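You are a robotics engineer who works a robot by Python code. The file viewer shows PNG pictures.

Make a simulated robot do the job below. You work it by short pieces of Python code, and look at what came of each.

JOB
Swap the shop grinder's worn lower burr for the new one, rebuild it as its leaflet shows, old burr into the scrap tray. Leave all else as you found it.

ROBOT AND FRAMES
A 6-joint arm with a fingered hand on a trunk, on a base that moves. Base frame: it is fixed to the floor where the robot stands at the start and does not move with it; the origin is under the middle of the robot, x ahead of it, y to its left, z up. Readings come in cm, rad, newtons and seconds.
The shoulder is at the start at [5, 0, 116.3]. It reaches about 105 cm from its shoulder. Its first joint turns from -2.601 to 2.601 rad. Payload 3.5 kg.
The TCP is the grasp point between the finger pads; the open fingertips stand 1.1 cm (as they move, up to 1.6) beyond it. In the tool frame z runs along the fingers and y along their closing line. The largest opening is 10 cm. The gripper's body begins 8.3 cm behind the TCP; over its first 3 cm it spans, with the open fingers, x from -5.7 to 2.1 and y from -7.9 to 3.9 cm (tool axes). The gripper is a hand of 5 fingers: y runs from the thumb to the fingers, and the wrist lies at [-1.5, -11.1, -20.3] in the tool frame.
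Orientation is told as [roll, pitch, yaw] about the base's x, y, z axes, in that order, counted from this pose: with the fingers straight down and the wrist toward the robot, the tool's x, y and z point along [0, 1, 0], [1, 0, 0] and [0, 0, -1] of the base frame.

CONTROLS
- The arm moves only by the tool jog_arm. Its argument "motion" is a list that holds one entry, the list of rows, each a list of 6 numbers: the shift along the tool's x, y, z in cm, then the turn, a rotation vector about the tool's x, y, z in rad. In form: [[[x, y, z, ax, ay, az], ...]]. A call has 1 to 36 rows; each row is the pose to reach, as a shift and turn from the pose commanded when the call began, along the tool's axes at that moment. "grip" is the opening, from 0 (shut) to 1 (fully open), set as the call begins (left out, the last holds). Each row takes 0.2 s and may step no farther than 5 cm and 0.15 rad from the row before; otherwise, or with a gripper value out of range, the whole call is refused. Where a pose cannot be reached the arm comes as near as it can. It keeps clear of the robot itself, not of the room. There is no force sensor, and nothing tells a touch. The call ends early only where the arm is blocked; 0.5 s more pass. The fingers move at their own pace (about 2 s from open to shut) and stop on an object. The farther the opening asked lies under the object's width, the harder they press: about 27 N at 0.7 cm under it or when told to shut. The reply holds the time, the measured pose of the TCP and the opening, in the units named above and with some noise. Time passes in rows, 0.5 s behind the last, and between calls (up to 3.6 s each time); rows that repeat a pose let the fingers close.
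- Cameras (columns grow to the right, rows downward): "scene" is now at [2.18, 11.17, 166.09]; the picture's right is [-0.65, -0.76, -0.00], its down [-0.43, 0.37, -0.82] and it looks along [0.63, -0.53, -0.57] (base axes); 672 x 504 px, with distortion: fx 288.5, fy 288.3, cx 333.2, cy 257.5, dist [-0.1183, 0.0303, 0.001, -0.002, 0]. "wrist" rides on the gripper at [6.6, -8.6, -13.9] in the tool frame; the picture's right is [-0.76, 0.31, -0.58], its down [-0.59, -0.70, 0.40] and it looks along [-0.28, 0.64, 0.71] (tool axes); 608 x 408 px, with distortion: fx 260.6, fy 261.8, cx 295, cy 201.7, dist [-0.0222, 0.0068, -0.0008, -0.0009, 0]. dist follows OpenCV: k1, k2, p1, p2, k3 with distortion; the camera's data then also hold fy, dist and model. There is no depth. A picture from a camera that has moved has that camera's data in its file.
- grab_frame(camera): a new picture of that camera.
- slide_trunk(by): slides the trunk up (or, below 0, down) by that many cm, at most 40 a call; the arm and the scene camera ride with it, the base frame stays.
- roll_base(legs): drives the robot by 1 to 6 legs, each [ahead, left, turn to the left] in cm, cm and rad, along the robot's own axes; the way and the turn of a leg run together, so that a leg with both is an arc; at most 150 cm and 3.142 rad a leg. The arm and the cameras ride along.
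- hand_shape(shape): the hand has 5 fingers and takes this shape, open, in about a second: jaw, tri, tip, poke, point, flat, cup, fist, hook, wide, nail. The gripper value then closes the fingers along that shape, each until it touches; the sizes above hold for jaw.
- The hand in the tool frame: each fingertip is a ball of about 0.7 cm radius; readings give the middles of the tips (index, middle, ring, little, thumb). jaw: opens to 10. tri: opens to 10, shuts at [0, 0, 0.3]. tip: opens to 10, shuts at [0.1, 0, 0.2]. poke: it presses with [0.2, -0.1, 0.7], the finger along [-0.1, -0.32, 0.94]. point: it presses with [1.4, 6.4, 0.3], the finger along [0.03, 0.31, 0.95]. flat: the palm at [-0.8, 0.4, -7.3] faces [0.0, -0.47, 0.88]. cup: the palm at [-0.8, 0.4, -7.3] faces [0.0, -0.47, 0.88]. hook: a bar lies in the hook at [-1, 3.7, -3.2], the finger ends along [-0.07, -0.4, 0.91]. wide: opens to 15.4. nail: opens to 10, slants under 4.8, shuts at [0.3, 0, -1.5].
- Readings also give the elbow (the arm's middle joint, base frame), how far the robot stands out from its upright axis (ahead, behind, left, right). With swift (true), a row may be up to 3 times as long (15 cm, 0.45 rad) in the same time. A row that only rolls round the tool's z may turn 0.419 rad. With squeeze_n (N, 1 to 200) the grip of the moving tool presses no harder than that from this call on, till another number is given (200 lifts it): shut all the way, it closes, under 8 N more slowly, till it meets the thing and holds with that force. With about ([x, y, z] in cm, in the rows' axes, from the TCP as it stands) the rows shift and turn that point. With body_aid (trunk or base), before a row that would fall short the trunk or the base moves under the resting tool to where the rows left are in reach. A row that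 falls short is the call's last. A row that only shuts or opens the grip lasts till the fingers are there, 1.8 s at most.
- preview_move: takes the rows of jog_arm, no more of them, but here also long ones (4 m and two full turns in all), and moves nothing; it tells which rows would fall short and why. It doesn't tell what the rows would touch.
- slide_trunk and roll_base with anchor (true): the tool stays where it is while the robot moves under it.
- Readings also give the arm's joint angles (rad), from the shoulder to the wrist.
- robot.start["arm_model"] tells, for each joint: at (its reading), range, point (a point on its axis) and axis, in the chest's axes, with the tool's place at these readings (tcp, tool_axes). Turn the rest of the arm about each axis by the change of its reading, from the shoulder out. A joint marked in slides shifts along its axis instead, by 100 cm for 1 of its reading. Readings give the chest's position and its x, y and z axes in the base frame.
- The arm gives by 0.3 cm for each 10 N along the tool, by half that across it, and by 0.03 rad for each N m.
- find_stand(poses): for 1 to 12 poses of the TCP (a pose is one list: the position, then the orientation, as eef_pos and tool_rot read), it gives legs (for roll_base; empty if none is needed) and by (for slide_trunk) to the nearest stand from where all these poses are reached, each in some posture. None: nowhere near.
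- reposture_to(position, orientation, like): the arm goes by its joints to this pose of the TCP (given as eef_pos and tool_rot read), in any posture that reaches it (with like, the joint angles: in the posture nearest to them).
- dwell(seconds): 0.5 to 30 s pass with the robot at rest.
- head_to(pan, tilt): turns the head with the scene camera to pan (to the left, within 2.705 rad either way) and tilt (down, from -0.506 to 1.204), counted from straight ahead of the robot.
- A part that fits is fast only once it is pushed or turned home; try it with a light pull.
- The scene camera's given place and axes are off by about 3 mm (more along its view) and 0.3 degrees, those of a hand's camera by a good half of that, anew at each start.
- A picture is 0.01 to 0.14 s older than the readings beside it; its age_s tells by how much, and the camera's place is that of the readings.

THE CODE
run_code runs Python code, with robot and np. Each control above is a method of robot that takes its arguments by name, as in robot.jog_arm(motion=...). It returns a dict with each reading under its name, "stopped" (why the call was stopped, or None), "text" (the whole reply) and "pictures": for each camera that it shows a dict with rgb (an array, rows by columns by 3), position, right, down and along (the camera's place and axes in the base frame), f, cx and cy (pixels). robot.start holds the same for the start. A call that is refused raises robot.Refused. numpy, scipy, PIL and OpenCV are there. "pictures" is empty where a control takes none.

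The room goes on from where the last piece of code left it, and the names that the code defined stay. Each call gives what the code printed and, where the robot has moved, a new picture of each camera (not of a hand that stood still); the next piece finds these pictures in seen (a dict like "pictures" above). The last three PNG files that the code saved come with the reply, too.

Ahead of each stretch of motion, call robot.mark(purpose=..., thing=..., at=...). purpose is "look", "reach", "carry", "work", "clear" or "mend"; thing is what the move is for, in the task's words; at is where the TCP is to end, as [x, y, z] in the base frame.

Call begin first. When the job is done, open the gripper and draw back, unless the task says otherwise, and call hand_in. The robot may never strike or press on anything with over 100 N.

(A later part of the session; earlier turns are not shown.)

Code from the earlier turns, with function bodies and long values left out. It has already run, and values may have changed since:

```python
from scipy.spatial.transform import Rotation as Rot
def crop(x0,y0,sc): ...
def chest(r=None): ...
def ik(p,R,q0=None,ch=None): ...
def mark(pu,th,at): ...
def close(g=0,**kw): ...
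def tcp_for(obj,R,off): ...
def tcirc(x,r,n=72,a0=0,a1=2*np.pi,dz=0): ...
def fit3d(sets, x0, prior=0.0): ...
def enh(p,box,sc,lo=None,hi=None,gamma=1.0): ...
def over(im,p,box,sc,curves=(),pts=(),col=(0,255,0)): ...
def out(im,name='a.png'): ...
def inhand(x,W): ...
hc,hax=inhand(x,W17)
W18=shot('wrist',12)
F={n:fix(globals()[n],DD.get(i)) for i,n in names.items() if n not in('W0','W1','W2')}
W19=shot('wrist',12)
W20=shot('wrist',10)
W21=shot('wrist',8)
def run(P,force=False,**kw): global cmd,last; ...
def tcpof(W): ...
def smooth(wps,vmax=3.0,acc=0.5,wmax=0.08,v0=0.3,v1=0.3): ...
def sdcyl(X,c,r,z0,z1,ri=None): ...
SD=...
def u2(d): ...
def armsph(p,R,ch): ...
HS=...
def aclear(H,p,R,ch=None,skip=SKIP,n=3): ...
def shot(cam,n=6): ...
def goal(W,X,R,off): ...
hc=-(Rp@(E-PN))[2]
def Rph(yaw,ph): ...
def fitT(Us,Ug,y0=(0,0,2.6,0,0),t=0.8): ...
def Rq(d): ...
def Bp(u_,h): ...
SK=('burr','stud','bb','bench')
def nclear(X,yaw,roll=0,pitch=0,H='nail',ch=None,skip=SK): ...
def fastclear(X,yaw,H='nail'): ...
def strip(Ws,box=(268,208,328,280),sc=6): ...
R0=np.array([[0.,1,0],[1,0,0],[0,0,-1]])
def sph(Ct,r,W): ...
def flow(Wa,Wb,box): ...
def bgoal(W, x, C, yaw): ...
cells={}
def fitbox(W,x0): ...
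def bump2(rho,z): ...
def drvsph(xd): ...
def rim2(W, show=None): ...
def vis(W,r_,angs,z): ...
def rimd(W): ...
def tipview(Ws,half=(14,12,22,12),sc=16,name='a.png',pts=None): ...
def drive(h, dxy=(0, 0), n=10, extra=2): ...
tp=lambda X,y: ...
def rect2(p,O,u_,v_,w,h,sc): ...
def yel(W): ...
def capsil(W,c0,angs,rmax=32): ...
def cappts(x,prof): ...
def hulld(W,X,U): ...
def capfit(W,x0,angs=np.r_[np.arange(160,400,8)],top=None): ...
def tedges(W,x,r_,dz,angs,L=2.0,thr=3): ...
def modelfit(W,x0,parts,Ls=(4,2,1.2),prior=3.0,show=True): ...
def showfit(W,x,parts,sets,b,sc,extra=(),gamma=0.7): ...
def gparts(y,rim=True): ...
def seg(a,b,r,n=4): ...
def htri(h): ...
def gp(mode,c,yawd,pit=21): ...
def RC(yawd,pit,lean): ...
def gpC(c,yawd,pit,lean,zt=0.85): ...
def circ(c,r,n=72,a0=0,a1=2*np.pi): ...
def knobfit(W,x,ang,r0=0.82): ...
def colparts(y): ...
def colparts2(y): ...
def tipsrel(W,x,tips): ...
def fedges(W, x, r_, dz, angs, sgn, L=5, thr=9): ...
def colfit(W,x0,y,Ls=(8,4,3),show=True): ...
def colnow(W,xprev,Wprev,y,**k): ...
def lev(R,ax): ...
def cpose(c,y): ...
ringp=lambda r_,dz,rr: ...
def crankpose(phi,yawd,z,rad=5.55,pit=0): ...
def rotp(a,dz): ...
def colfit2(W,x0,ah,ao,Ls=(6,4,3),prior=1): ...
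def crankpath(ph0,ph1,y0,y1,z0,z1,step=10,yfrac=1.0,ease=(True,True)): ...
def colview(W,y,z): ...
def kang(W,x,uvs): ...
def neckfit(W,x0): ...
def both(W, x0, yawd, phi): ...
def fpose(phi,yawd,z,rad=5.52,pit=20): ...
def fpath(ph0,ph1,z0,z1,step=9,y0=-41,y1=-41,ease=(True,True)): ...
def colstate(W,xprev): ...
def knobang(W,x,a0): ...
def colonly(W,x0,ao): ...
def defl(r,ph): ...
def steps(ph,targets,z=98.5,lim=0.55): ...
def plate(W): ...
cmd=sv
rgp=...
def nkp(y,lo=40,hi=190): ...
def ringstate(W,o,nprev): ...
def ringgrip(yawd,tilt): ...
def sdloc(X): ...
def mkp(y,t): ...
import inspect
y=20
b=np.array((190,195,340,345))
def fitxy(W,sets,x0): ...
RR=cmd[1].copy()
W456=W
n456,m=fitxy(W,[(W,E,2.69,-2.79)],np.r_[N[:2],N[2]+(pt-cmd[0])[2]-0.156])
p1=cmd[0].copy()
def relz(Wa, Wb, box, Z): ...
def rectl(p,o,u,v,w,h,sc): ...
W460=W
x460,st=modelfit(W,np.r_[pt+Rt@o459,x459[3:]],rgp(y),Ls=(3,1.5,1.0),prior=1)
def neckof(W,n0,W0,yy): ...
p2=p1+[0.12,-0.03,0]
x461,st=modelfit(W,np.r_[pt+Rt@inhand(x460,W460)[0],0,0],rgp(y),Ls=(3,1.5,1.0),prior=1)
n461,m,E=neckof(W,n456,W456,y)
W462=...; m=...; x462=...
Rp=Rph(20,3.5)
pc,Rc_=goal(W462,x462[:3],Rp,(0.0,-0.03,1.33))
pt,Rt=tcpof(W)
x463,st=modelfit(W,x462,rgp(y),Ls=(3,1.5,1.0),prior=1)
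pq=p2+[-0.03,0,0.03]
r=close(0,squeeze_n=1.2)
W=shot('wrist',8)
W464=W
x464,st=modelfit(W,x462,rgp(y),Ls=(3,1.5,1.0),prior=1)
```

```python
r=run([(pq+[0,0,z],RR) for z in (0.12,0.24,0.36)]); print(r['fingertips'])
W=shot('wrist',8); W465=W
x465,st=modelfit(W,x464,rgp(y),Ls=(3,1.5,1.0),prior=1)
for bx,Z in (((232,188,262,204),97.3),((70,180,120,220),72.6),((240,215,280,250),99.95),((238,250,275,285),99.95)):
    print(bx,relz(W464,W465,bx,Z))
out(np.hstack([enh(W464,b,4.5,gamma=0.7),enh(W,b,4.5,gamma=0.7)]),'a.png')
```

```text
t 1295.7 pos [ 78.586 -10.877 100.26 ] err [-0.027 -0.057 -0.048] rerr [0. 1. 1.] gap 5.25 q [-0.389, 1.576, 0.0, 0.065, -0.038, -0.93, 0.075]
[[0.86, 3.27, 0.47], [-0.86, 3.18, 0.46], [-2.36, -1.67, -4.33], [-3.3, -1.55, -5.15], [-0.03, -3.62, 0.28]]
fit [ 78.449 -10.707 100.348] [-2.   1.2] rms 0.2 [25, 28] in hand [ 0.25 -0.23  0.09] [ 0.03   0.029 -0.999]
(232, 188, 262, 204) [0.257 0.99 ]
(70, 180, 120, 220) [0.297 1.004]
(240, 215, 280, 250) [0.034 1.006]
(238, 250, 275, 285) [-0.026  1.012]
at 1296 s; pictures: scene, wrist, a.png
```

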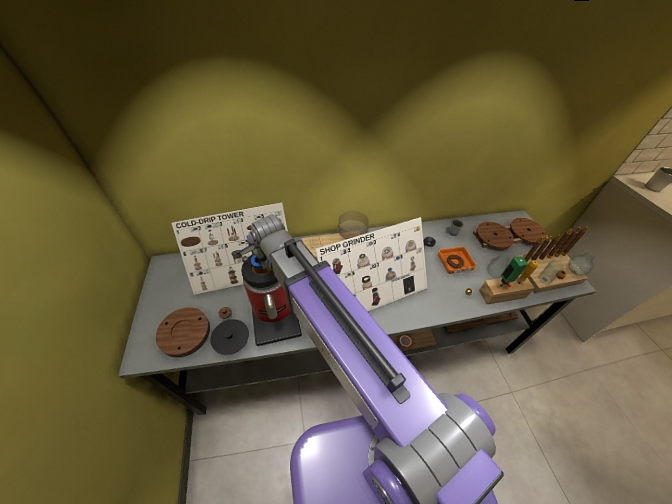

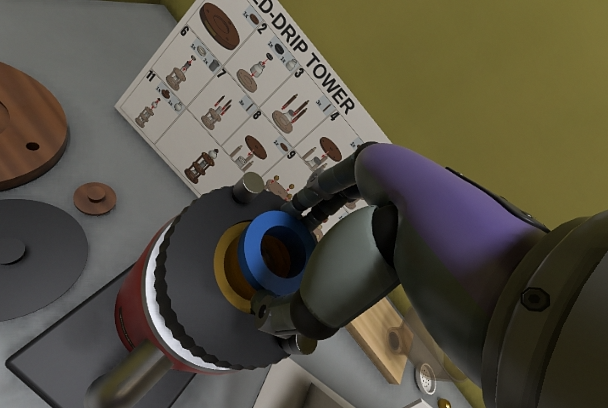

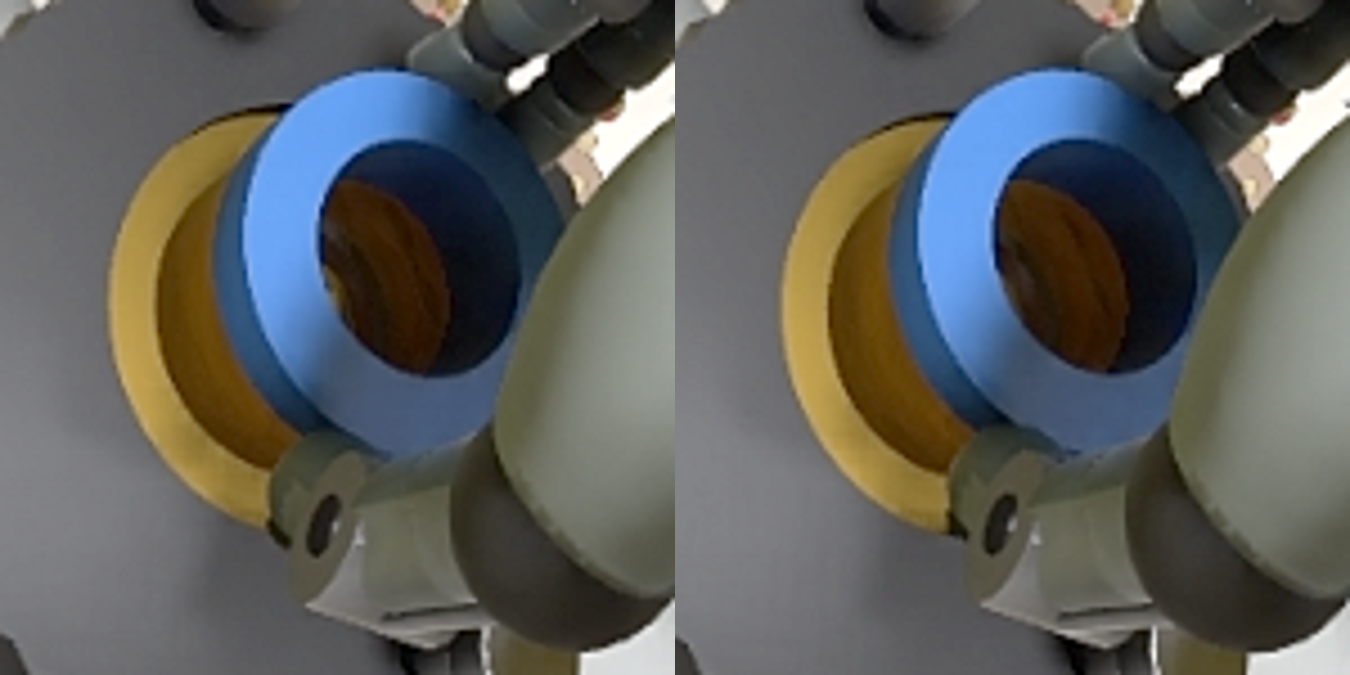

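```python
r=run([(pq+[0,0,z],RR) for z in (0.15,-0.05,-0.2)])
mark('clear','blue ring',cmd[0]+[0,0,4])
r=close(0.68,squeeze_n=200)
W=shot('wrist',10); W466=W
x466,st=modelfit(W,x464,rgp(y),Ls=(3,1.5,1.0),prior=1)
n466,m,E=neckof(W,n456,W456,y); print(n466,m,x466[:3]-n466[:3])
out(np.hstack([enh(W462,b,4.5,gamma=0.7),enh(W,b,4.5,gamma=0.7)]),'a.png')
for k in list(range(11,17))+list(range(22,26))+[33,34,35]: print('-----',k); print(cells[k][:1500])
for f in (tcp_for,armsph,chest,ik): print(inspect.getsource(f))
print(SD.keys(),SK)
```

```text
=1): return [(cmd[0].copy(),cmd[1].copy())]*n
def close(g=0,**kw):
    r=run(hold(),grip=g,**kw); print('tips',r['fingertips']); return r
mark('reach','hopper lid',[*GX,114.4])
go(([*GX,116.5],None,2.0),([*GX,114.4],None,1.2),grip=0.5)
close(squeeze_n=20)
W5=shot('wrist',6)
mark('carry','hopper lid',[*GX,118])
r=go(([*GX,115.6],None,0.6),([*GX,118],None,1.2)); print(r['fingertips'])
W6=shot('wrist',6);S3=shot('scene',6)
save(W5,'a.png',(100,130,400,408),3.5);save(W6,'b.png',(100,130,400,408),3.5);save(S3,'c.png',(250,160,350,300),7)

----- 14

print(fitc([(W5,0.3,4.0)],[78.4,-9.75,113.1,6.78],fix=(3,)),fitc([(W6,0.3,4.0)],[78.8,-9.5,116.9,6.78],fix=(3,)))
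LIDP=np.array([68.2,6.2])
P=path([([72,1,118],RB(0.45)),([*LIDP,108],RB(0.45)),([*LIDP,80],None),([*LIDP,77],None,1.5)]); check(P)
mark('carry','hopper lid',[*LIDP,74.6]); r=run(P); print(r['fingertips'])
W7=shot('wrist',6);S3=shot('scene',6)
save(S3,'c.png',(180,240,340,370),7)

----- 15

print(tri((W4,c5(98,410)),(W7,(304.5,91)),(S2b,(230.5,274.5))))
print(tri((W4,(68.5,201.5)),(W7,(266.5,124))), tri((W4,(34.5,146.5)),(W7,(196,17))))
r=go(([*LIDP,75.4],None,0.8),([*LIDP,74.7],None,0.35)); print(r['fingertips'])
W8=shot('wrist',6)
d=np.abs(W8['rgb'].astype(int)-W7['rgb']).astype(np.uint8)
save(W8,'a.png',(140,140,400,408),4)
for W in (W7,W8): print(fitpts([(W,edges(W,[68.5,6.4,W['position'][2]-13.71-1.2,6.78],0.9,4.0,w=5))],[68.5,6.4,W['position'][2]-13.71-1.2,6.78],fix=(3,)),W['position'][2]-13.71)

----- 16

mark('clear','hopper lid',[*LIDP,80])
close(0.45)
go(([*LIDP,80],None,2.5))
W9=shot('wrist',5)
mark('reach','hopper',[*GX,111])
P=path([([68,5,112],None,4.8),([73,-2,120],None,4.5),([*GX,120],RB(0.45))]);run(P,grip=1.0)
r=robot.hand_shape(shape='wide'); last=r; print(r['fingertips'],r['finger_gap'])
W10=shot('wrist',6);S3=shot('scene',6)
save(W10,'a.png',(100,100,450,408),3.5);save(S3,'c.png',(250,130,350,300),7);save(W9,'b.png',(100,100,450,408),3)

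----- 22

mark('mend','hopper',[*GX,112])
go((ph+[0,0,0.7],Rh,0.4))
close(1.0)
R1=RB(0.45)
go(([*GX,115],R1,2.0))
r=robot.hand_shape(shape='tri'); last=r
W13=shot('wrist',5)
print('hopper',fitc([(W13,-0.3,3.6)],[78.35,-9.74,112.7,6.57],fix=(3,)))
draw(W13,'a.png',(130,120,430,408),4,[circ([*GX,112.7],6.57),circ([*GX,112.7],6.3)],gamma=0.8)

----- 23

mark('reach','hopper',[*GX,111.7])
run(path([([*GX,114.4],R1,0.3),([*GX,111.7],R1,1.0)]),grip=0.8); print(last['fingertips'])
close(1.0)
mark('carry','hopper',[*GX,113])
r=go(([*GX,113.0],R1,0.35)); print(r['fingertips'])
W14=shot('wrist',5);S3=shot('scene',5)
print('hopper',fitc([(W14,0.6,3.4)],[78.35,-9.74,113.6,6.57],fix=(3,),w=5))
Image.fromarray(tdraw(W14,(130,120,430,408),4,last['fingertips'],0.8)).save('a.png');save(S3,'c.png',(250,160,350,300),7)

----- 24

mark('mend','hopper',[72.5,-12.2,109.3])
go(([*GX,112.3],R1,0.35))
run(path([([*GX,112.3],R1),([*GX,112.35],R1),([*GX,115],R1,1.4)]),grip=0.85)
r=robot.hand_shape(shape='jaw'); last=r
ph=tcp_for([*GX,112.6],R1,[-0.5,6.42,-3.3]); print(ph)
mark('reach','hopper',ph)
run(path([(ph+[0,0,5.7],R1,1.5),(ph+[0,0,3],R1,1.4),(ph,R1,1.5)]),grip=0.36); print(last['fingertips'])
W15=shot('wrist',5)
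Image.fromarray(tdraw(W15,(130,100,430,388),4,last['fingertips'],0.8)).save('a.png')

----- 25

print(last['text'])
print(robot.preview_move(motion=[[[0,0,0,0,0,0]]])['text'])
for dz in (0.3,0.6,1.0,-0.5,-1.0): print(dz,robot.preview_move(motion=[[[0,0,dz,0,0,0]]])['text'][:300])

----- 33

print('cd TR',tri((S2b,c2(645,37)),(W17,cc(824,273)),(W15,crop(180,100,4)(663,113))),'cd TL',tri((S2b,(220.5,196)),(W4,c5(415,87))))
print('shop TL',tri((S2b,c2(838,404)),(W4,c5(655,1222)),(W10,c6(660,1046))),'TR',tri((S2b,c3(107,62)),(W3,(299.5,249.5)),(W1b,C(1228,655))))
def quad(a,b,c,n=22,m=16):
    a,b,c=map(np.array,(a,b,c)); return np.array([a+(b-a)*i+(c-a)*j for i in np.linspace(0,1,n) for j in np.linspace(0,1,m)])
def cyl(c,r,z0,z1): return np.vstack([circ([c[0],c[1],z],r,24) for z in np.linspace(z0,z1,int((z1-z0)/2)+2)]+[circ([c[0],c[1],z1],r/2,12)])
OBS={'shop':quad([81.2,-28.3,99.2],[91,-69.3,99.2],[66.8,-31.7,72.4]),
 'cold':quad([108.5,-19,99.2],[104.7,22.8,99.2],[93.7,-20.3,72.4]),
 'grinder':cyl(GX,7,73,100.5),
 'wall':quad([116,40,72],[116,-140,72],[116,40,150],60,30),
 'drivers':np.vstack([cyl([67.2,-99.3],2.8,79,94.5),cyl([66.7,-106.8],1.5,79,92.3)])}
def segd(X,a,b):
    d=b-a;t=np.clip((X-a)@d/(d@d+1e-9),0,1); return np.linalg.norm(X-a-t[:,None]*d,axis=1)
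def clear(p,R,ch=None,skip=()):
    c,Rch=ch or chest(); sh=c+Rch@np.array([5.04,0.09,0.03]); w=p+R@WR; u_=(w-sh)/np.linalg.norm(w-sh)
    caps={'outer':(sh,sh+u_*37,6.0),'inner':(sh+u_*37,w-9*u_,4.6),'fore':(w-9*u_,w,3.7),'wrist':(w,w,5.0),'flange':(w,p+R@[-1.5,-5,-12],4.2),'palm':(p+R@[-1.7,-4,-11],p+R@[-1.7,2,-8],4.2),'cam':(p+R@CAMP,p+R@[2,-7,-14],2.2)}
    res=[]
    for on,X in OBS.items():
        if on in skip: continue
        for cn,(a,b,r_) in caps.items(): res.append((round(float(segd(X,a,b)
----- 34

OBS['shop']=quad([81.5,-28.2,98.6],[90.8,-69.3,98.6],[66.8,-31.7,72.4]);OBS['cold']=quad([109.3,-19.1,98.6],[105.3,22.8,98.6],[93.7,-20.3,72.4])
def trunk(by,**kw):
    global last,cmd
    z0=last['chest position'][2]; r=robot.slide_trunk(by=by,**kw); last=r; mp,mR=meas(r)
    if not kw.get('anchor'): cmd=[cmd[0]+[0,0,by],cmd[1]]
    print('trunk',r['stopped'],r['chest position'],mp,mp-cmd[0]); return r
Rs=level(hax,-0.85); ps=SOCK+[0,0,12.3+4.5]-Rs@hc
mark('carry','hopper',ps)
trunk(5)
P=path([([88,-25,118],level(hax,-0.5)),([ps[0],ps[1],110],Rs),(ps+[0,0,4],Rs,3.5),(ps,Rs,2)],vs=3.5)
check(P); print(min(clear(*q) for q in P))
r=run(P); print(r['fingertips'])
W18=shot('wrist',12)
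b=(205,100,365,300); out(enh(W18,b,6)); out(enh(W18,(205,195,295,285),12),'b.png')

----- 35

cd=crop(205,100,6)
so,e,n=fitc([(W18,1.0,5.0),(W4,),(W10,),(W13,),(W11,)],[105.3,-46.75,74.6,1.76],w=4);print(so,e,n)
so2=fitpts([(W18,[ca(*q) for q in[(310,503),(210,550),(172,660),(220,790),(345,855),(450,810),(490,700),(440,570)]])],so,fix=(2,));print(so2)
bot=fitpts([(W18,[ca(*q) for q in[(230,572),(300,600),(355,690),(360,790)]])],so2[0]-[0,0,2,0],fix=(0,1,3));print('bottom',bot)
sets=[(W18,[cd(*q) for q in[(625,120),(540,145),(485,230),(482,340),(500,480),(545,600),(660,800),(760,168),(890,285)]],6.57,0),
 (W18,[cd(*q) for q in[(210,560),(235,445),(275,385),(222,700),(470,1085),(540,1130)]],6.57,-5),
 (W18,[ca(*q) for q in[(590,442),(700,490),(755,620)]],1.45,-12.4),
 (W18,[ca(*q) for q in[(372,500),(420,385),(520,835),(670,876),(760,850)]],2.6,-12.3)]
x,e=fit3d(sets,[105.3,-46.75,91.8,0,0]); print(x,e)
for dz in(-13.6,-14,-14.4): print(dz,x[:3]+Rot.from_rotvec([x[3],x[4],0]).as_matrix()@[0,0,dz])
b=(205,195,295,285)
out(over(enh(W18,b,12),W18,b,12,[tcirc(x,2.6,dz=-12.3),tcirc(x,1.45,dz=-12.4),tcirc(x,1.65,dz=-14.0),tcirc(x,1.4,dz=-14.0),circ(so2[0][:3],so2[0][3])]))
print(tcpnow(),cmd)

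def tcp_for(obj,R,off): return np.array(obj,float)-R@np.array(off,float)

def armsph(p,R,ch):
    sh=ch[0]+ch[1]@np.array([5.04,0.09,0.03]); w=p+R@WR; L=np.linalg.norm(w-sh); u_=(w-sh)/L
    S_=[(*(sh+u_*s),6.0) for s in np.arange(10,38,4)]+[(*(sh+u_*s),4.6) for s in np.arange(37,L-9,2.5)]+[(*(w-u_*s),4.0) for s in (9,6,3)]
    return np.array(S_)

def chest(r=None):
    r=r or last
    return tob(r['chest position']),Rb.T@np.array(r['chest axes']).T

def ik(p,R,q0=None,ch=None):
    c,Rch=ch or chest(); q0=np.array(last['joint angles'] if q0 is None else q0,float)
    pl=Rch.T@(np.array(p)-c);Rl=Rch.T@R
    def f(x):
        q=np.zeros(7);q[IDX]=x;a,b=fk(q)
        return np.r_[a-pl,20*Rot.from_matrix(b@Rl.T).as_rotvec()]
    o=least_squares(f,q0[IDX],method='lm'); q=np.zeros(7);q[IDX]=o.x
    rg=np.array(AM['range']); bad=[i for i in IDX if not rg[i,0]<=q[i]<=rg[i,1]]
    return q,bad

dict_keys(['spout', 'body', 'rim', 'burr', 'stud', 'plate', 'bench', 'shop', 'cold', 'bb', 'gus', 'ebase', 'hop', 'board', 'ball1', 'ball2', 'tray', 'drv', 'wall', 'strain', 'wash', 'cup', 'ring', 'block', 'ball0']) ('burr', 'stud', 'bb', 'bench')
at 1298 s; pictures: scene, wrist, a.png
```

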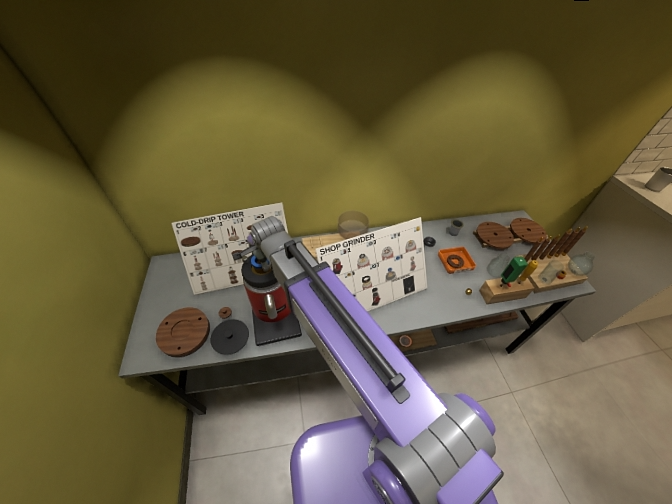

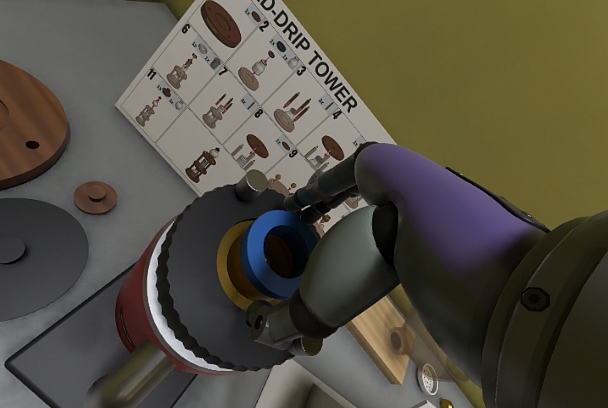

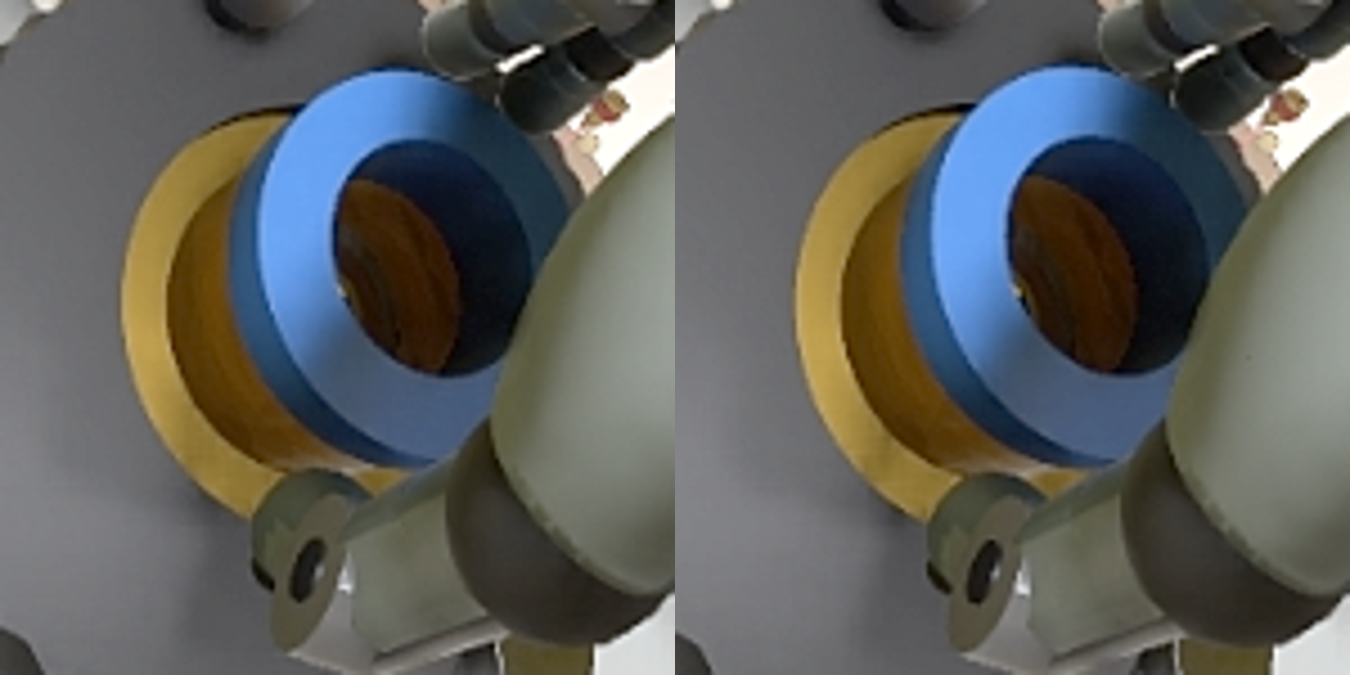

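```python
print(n466,x466[:3]-n466[:3])
print('hc,hax',hc,hax)
Wf=F['W18']
sets18=[(Wf,[cd_(*q) for q in[(625,120),(540,145),(485,230),(482,340),(500,480),(545,600),(660,800),(760,168),(890,285)]],6.57,0) for cd_ in [crop(205,100,6)]]+\
 [(Wf,[crop(205,100,6)(*q) for q in[(210,560),(235,445),(275,385),(222,700),(470,1085),(540,1130)]],6.57,-5),
 (Wf,[crop(205,195,12)(*q) for q in[(590,442),(700,490),(755,620)]],1.45,-12.4),
 (Wf,[crop(205,195,12)(*q) for q in[(372,500),(420,385),(520,835),(670,876),(760,850)]],2.6,-12.3)]
xh18,e=fit3d(sets18,[105.3,-46.75,91.8,0,0]); print(xh18,e,inhand(xh18,Wf))
for n_ in ('W15','W16','W17','W19','W20','W21'):
    W_=F.get(n_,globals()[n_]); pt,Rt=tcpof(W_); print(n_,pt,Rot.from_matrix(Rt@R0.T).as_euler('xyz').round(3))
bh=np.array((190,95,390,345))
out(np.hstack([enh(W_,bh,2.6,gamma=0.8) for W_ in (W18,W19,W20)]),'a.png')
out(enh(W21,(0,120,400,408),3.2,gamma=0.8),'b.png')
S=shot('scene',10); S224=S; out(enh(S,(300,190,420,280),9,gamma=0.8),'c.png')
```

```text
[ 78.475 -10.712  98.938   0.      0.   ] [0.004 0.034 0.904]
hc,hax 3.6186936326191477 [-0.09   0.108 -0.99 ]
[104.904 -46.716  92.021  -0.      0.007] 0.47 (array([-1.916,  6.002, -2.187]), array([-0.082,  0.112, -0.99 ]))
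W15 [ 71.957  -8.526 109.507] [-0.003  0.006 -0.095]
W16 [ 71.957  -8.452 110.903] [-0.002  0.006 -0.095]
W17 [ 71.911  -8.647 115.545] [-0.002  0.005 -0.095]
W19 [103.187 -41.568  86.332] [-0.088 -0.108 -0.841]
W20 [103.185 -41.502  84.039] [-0.089 -0.11  -0.838]
W21 [103.089 -41.605  90.944] [-0.097 -0.105 -0.84 ]
at 1298 s; pictures: a.png, b.png, c.png
```

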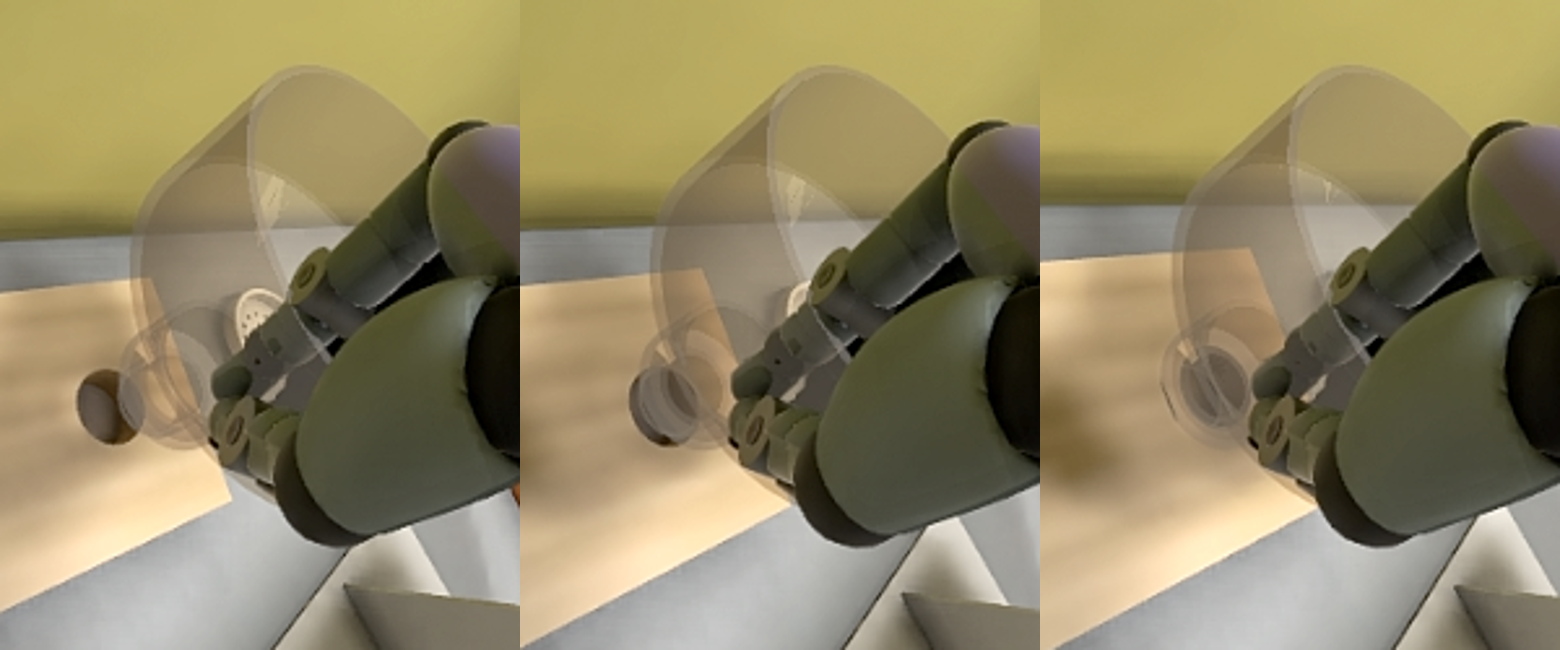

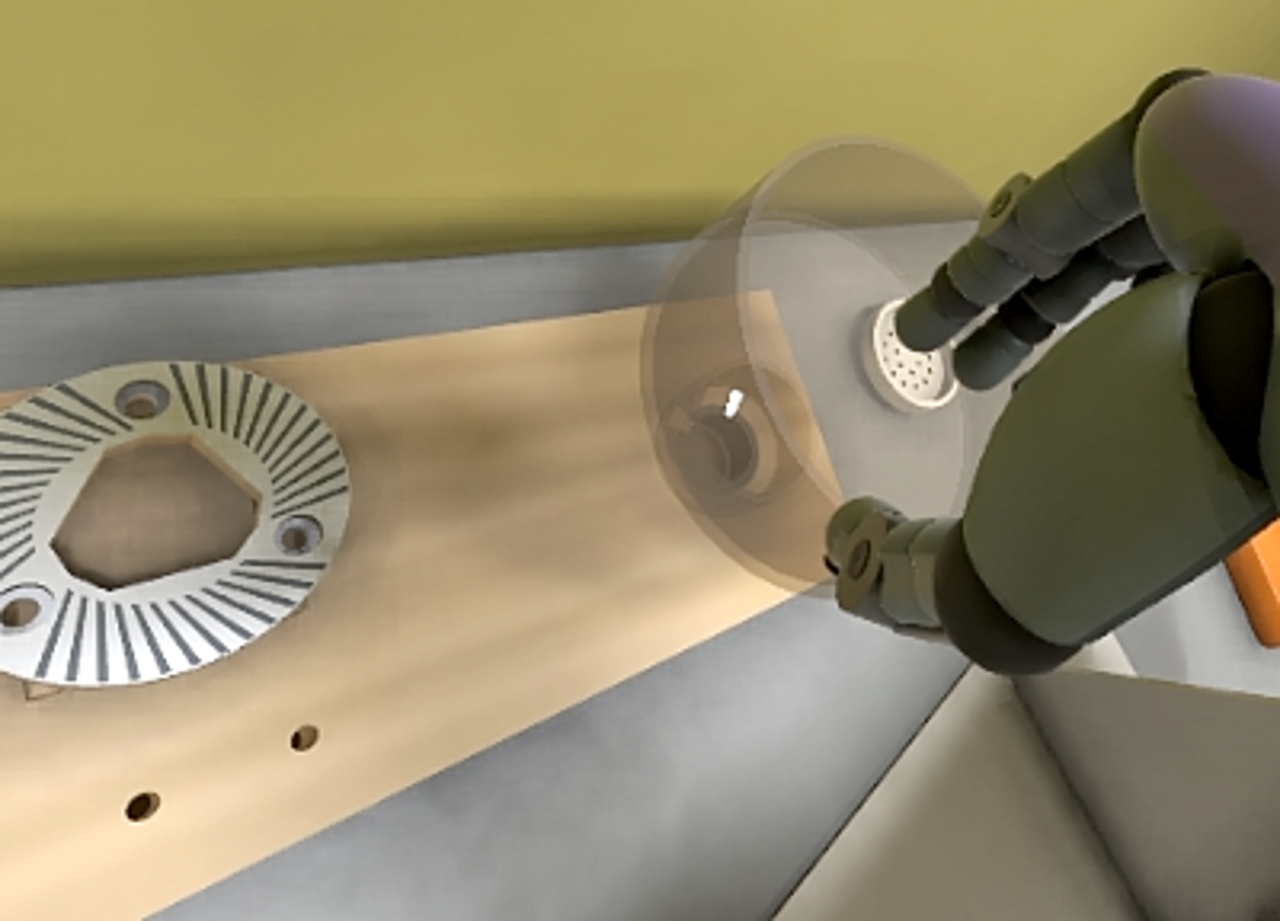

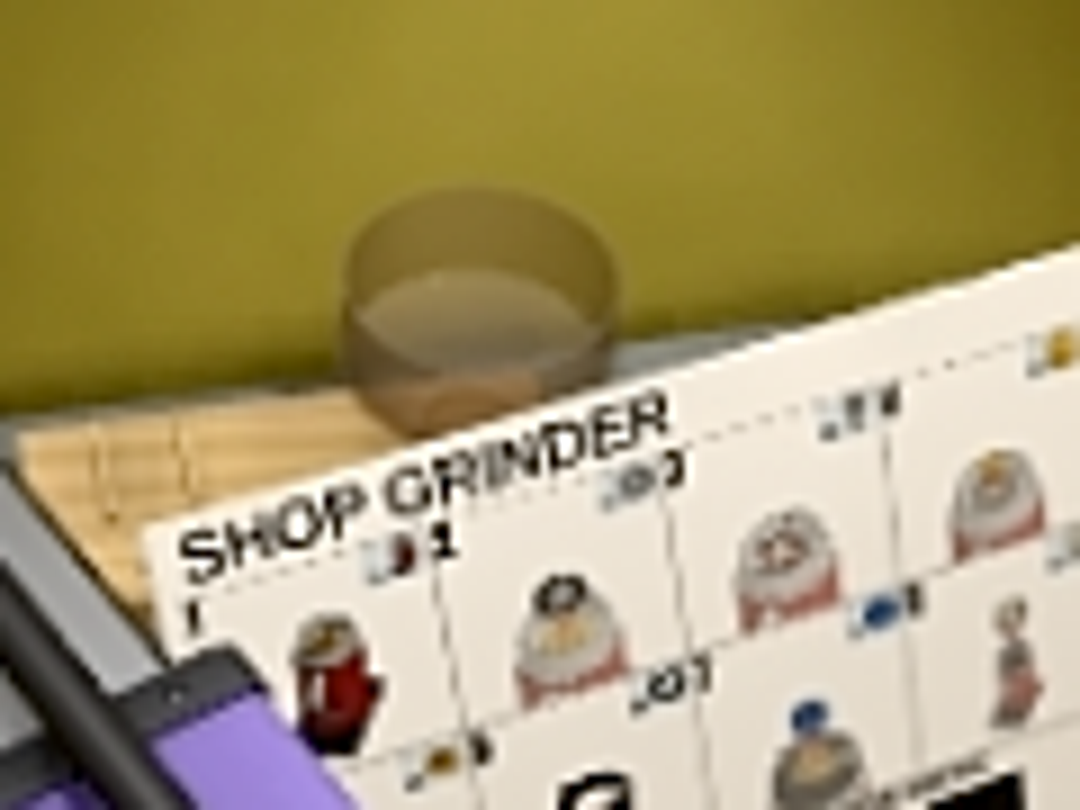

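```python
SD.pop('ring',None)
SD['top']=lambda X:np.minimum(sdcyl(X,np.array([78.5,-10.68]),2.9,90,100.0),np.minimum(sdcyl(X,np.array([78.5,-10.68]),6.6,90,97.3),np.minimum(*[sdcyl(X,np.array([78.5,-10.68])+5.52*u2(a)[:2],0.85,90,99.6) for a in (66,-114)])))
OH=np.array([-1.916,6.002,-2.187]); AH=np.array([-0.082,0.112,-0.99]); AH/=np.linalg.norm(AH)
def hpose(rim,yawd):
    R=lev(Rph(yawd,0),AH); return np.array(rim,float)-R@OH,R
for yw_ in (-60,-48,-35,-20,-5,10):
    p,R=hpose([105.7,-47.1,86.9],yw_); q,bad=ik(p,R); 
    p2_,R2_=hpose([78.5,-10.68,112.2],yw_); q2_,bad2=ik(p2_,R2_); p3_,R3_=hpose([78.5,-10.68,116],yw_); q3_,bad3=ik(p3_,R3_)
    print(yw_,p.round(1),q.round(2),bad,aclear(HS['jaw'],p,R,skip=SK+('hop',),n=2),'| grinder',p2_.round(1),q2_[3].round(3),bad2,q3_[3].round(3),bad3)
ph,Rh=hpose([105.7,-47.1,86.9],-45)
p0=cmd[0].copy(); RR=cmd[1].copy()
P=smooth([(p0+[0,0,2.2],RR),(p0+[1.2,-1.0,4.6],Rph(14,-1)),((87,-21,106),Rph(-8,-3)),((98,-34,103),hpose([0,0,0],-35)[1]),(ph+[-0.3,0.3,12],Rh),(ph+[0,0,8],Rh)],vmax=3.8,acc=0.6,wmax=0.12,v0=0.4,v1=0.5)
q=None; print(len(P))
for i,(p,R) in enumerate(P):
    q,bad=ik(p,R,q)
    if i%2==0 or bad or i==len(P)-1: print(i,p.round(1),q.round(2),bad,aclear(htri(4.2),p,R,skip=SK,n=2))
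```

```text
-60 [104.3 -41.3  83.9] [-0.08  1.36  0.    0.33 -0.78 -1.19  1.36] [3] [(3.0, 'shop', 'arm'), (6.8, 'cold', [7.0, -9.0, -15.0])] | grinder [ 77.1  -4.9 109.2] 0.207 [] 0.212 []
-48 [103.1 -41.7  83.9] [-0.06  1.35  0.    0.3  -0.75 -1.02  1.19] [] [(2.3, 'shop', 'arm'), (7.6, 'board', [0.0, -6.0, 0.0])] | grinder [ 75.9  -5.3 109.2] 0.168 [] 0.173 []
-35 [102.  -42.4  83.9] [-0.02  1.34  0.    0.27 -0.67 -0.85  0.96] [] [(2.2, 'shop', 'arm'), (7.7, 'board', [0.0, -6.0, 0.0])] | grinder [ 74.8  -6.  109.2] 0.125 [] 0.131 []
-20 [100.9 -43.5  83.9] [ 0.03  1.33  0.    0.24 -0.48 -0.67  0.58] [] [(0.9, 'shop', [-2.0, -11.0, -20.0]), (7.7, 'gus', 'arm')] | grinder [ 73.7  -7.1 109.2] 0.077 [] 0.084 []
-5 [100.2 -44.9  83.9] [ 0.1   1.32  0.    0.23 -0.12 -0.56  0.05] [] [(-0.5, 'shop', [-2.0, -11.0, -20.0]), (8.4, 'gus', [7.0, -9.0, -15.0])] | grinder [ 73.   -8.5 109.2] 0.036 [] 0.043 []
10 [ 99.8 -46.4  83.9] [ 0.18  1.32  0.    0.23  0.3  -0.6  -0.55] [] [(-0.9, 'shop', [-2.0, -9.0, -18.0]), (6.8, 'gus', [7.0, -9.0, -15.0])] | grinder [ 72.6 -10.  109.2] 0.006 [] 0.014 []
19
0 [ 78.6 -10.8 100.4] [-0.39  1.58  0.    0.06 -0.04 -0.93  0.08] [] [(0.4, 'top', [0.0, -4.0, 0.0]), (3.6, 'rim', [0.0, -4.0, 0.0])]
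2 [ 79.  -11.1 103.3] [-0.39  1.63  0.    0.06 -0.08 -0.98  0.14] [] [(2.1, 'top', [0.0, -4.0, 0.0]), (6.4, 'rim', [0.0, -4.0, 0.0])]
4 [ 81.6 -13.9 105.2] [-0.37  1.66  0.    0.08 -0.18 -1.01  0.29] [] [(3.9, 'top', [0.0, -4.0, 0.0]), (8.2, 'rim', [0.0, -4.0, 0.0])]
6 [ 85.8 -19.5 106. ] [-0.29  1.66  0.    0.1  -0.29 -1.03  0.46] [] [(7.2, 'top', [0.0, -4.0, 0.0]), (9.5, 'rim', [0.0, -4.0, 0.0])]
8 [ 90.5 -25.1 105.6] [-0.23  1.65  0.    0.14 -0.41 -1.06  0.62] [] [(8.2, 'shop', [0.0, -4.0, 0.0]), (10.9, 'top', [0.0, -4.0, 0.0])]
10 [ 95.3 -30.5 104.3] [-0.18  1.62  0.    0.18 -0.54 -1.09  0.78] [] [(9.8, 'shop', [0.0, -6.0, -2.0]), (13.1, 'body', [0.0, -6.0, -2.0])]
12 [ 99.4 -36.2 101.9] [-0.12  1.58  0.    0.23 -0.63 -1.12  0.91] [] [(11.4, 'wall', [1.0, 5.0, -3.0]), (11.5, 'shop', [0.0, -6.0, -2.0])]
14 [102.  -40.6  98. ] [-0.07  1.53  0.    0.26 -0.66 -1.1   0.98] [] [(9.0, 'wall', [1.0, 5.0, -3.0]), (10.3, 'hop', [1.0, 4.0, 0.0])]
16 [102.8 -41.8  94. ] [-0.05  1.47  0.    0.27 -0.69 -1.08  1.04] [] [(6.2, 'hop', [0.0, -4.0, 0.0]), (8.3, 'wall', [1.0, 5.0, -3.0])]
18 [102.9 -41.9  91.9] [-0.05  1.45  0.    0.28 -0.7  -1.06  1.06] [] [(4.2, 'hop', [1.0, 4.0, 0.0]), (8.2, 'wall', [1.0, 5.0, -3.0])]
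at 1298 s; pictures: none, as the robot has not moved
```

```python
mark('clear','blue ring',p0+[0,0,3.5])
ph,Rh=hpose([105.7,-47.1,86.9],-46)
P=smooth([(p0+[0,0,2.2],RR),(p0+[1.2,-1.0,4.6],Rph(14,-1)),((87,-21,106),Rph(-8,-3)),((98,-34,103),hpose([0,0,0],-35)[1]),(ph+[-0.3,0.3,12],Rh),(ph+[0,0,8],Rh)],vmax=3.8,acc=0.55,wmax=0.12,v0=0.3,v1=0.4)
mark('reach','hopper',ph)
r=run(P)
r=robot.hand_shape(shape='jaw'); last=r; print(r['fingertips'])
W=shot('wrist',10); W467=W
bh=np.array((150,120,380,350))
xg=np.r_[105.7,-47.1,86.9,0,0]
out(over(enh(W,bh,5,gamma=0.8),W,bh,5,[tcirc(xg,6.57,200),tcirc(xg,6.57,200,dz=-5),tcirc(xg,2.6,dz=-12.3)]),'a.png')
```

```text
t 1302.7 pos [102.804 -41.896  91.95 ] err [-0.154 -0.086  0.045] rerr [-1. -3.  0.] gap 6.91 q [-0.056, 1.447, 0.0, 0.278, -0.705, -1.072, 1.08]
[[0.69, 5.49, 0.01], [-1.06, 5.63, 0.41], [-2.67, 4.78, 0.33], [-4.53, 4.44, -1.65], [0.01, -5.7, 0.17]]
at 1304 s; pictures: scene, wrist, a.png
```

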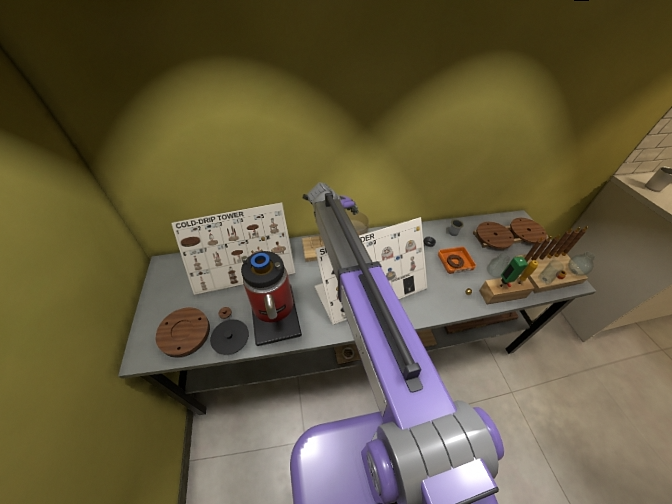

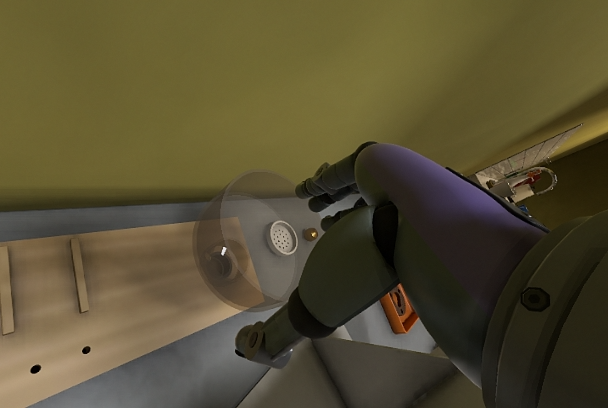

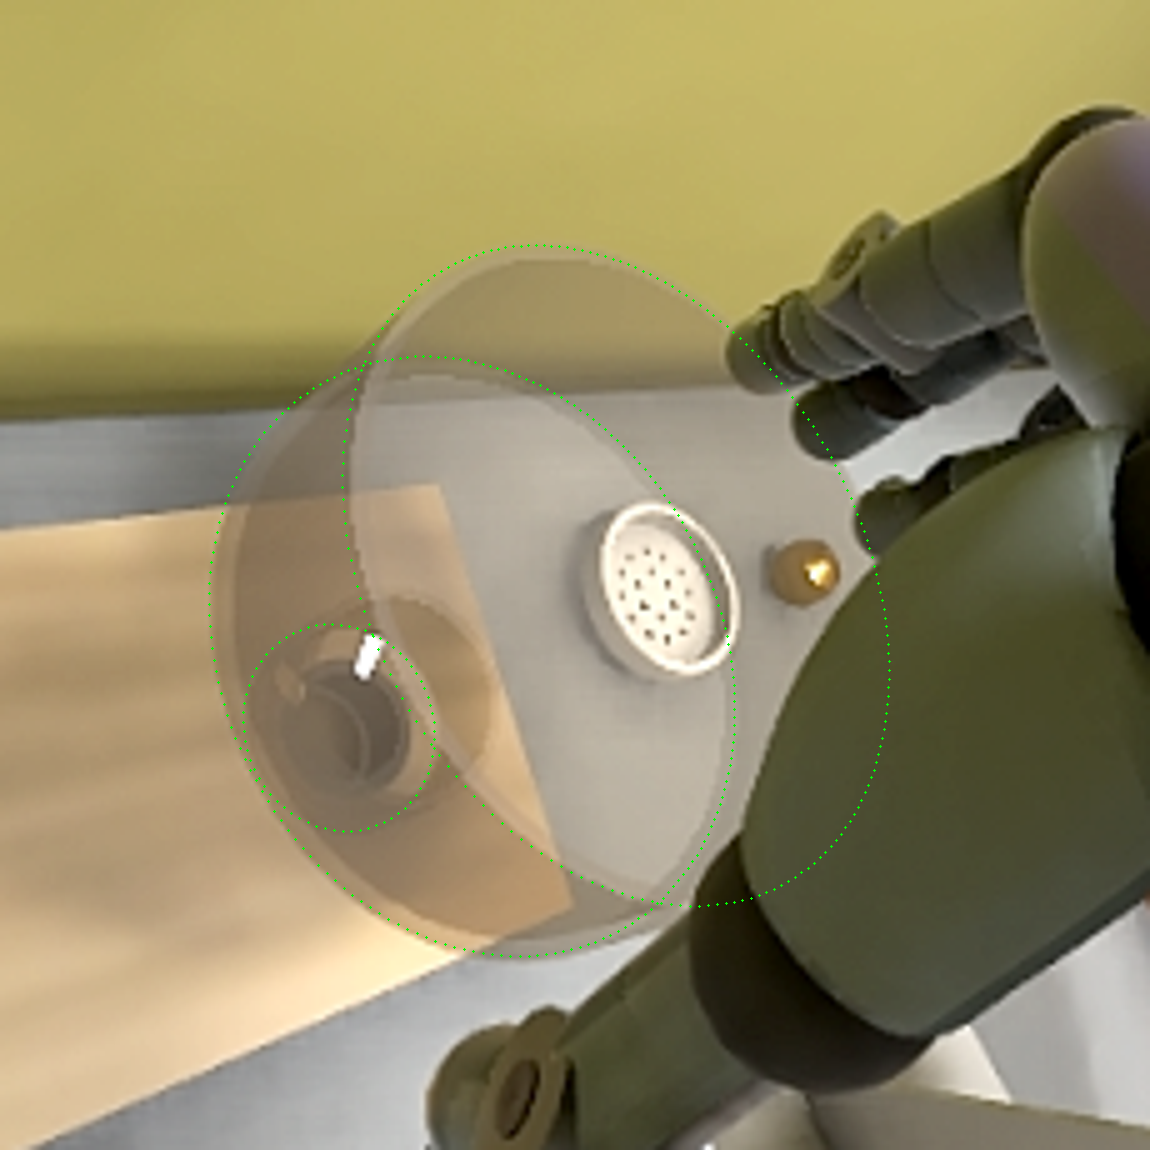

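```python
c=crop(150,120,5)
rimp=[c(*q) for q in[(540,246),(470,262),(410,303),(640,270),(700,308),(810,420),(847,480)]]
low=[c(*q) for q in[(260,432),(222,520),(212,610),(235,730),(290,830),(370,912),(460,952),(540,958),(610,942)]]
xh,m=fit3d([(W467,rimp,6.57,0),(W467,low,6.57,-5)],xg,prior=50); print(xh,m)
ph,Rh=goal(W467,xh[:3],lev(Rph(-46,0),AH),OH); print(ph,cmd[0]-ph)
r=run(smooth([(ph+[0,0,4],Rh),(ph,Rh)],vmax=1.6,acc=0.3,v0=0.4,v1=0.25),grip=0.34); print(r['fingertips'])
W=shot('wrist',8); W468=W
bh=np.array((190,95,390,345))
out(np.hstack([enh(W20,bh,3.6,gamma=0.8),enh(W,bh,3.6,gamma=0.8)]),'a.png')
```

```text
[105.598 -47.1    86.989   0.004  -0.002] 0.42
[102.93  -41.694  83.92 ] [ 0.028 -0.115  7.985]
t 1305.9 pos [102.917 -41.643  83.79 ] err [-0.013  0.051 -0.13 ] rerr [-1. -4. -2.] gap 3.19 q [-0.059, 1.344, 0.0, 0.293, -0.749, -0.997, 1.164]
[[0.59, 2.44, 0.45], [-1.13, 2.42, 0.24], [-2.73, 2.4, 0.16], [-4.26, 2.66, -1.18], [0.03, -2.37, 0.3]]
at 1306 s; pictures: scene, wrist, a.png
```

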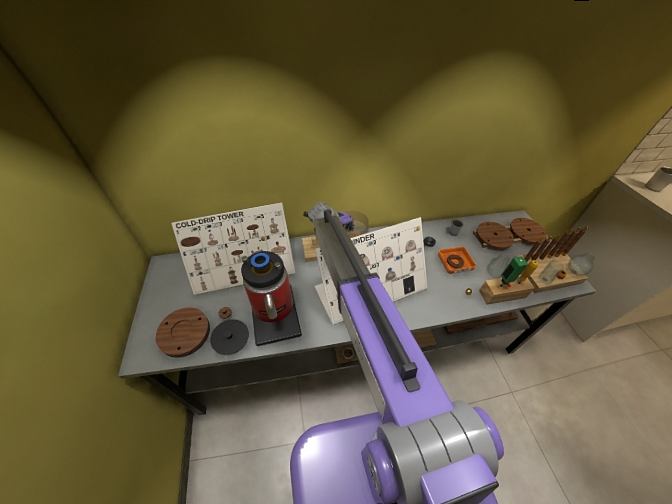

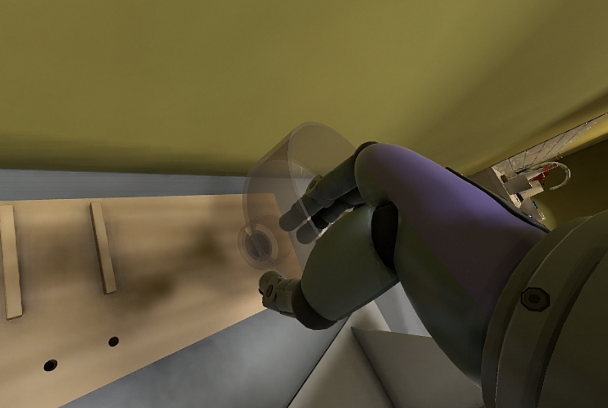

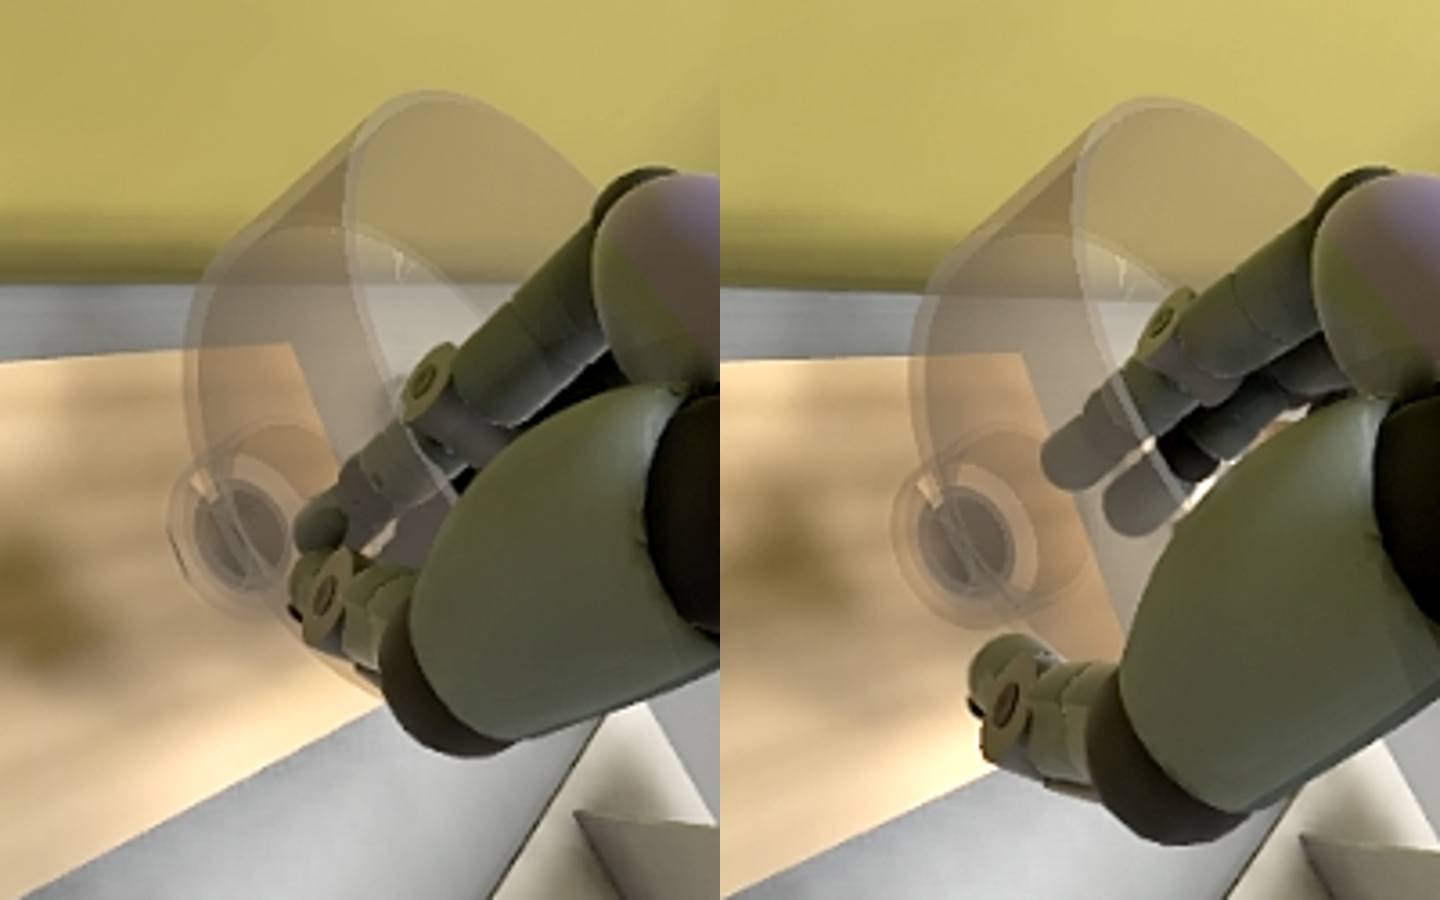

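```python
r=close(0,squeeze_n=200)
W469=shot('wrist',8)
mark('carry','hopper',hpose([78.5,-10.68,112.2],-25)[0])
r=run([(ph+[0,0,z],Rh) for z in (0.15,0.4,0.7,1.05,1.45,1.9,2.4,3.0)]); print(r['fingertips'])
W=shot('wrist',10); W470=W
out(np.hstack([enh(W469,bh,3.6,gamma=0.8),enh(W,bh,3.6,gamma=0.8)]),'a.png')
```

```text
t 1307.9 pos [102.914 -41.634  83.77 ] err [-0.016  0.061 -0.15 ] rerr [ 1. -2. -2.] gap 0.2 q [-0.059, 1.344, 0.0, 0.293, -0.744, -0.997, 1.161]
tips [[0.46, 0.79, 0.21], [-1.1, 0.26, 0.21], [-2.71, 0.21, 0.18], [-4.19, 0.83, -1.18], [0.09, -0.67, 0.14]]
t 1310.0 pos [102.99  -41.715  86.97 ] err [ 0.06  -0.021  0.05 ] rerr [-2.  1. -2.] gap 0.02 q [-0.059, 1.384, 0.0, 0.286, -0.731, -1.03, 1.127]
[[0.46, 0.79, 0.21], [-1.01, 0.19, 0.22], [-2.76, 0.19, -0.04], [-4.18, 1.1, -1.13], [0.17, -0.6, 0.21]]
at 1310 s; pictures: scene, wrist, a.png
```

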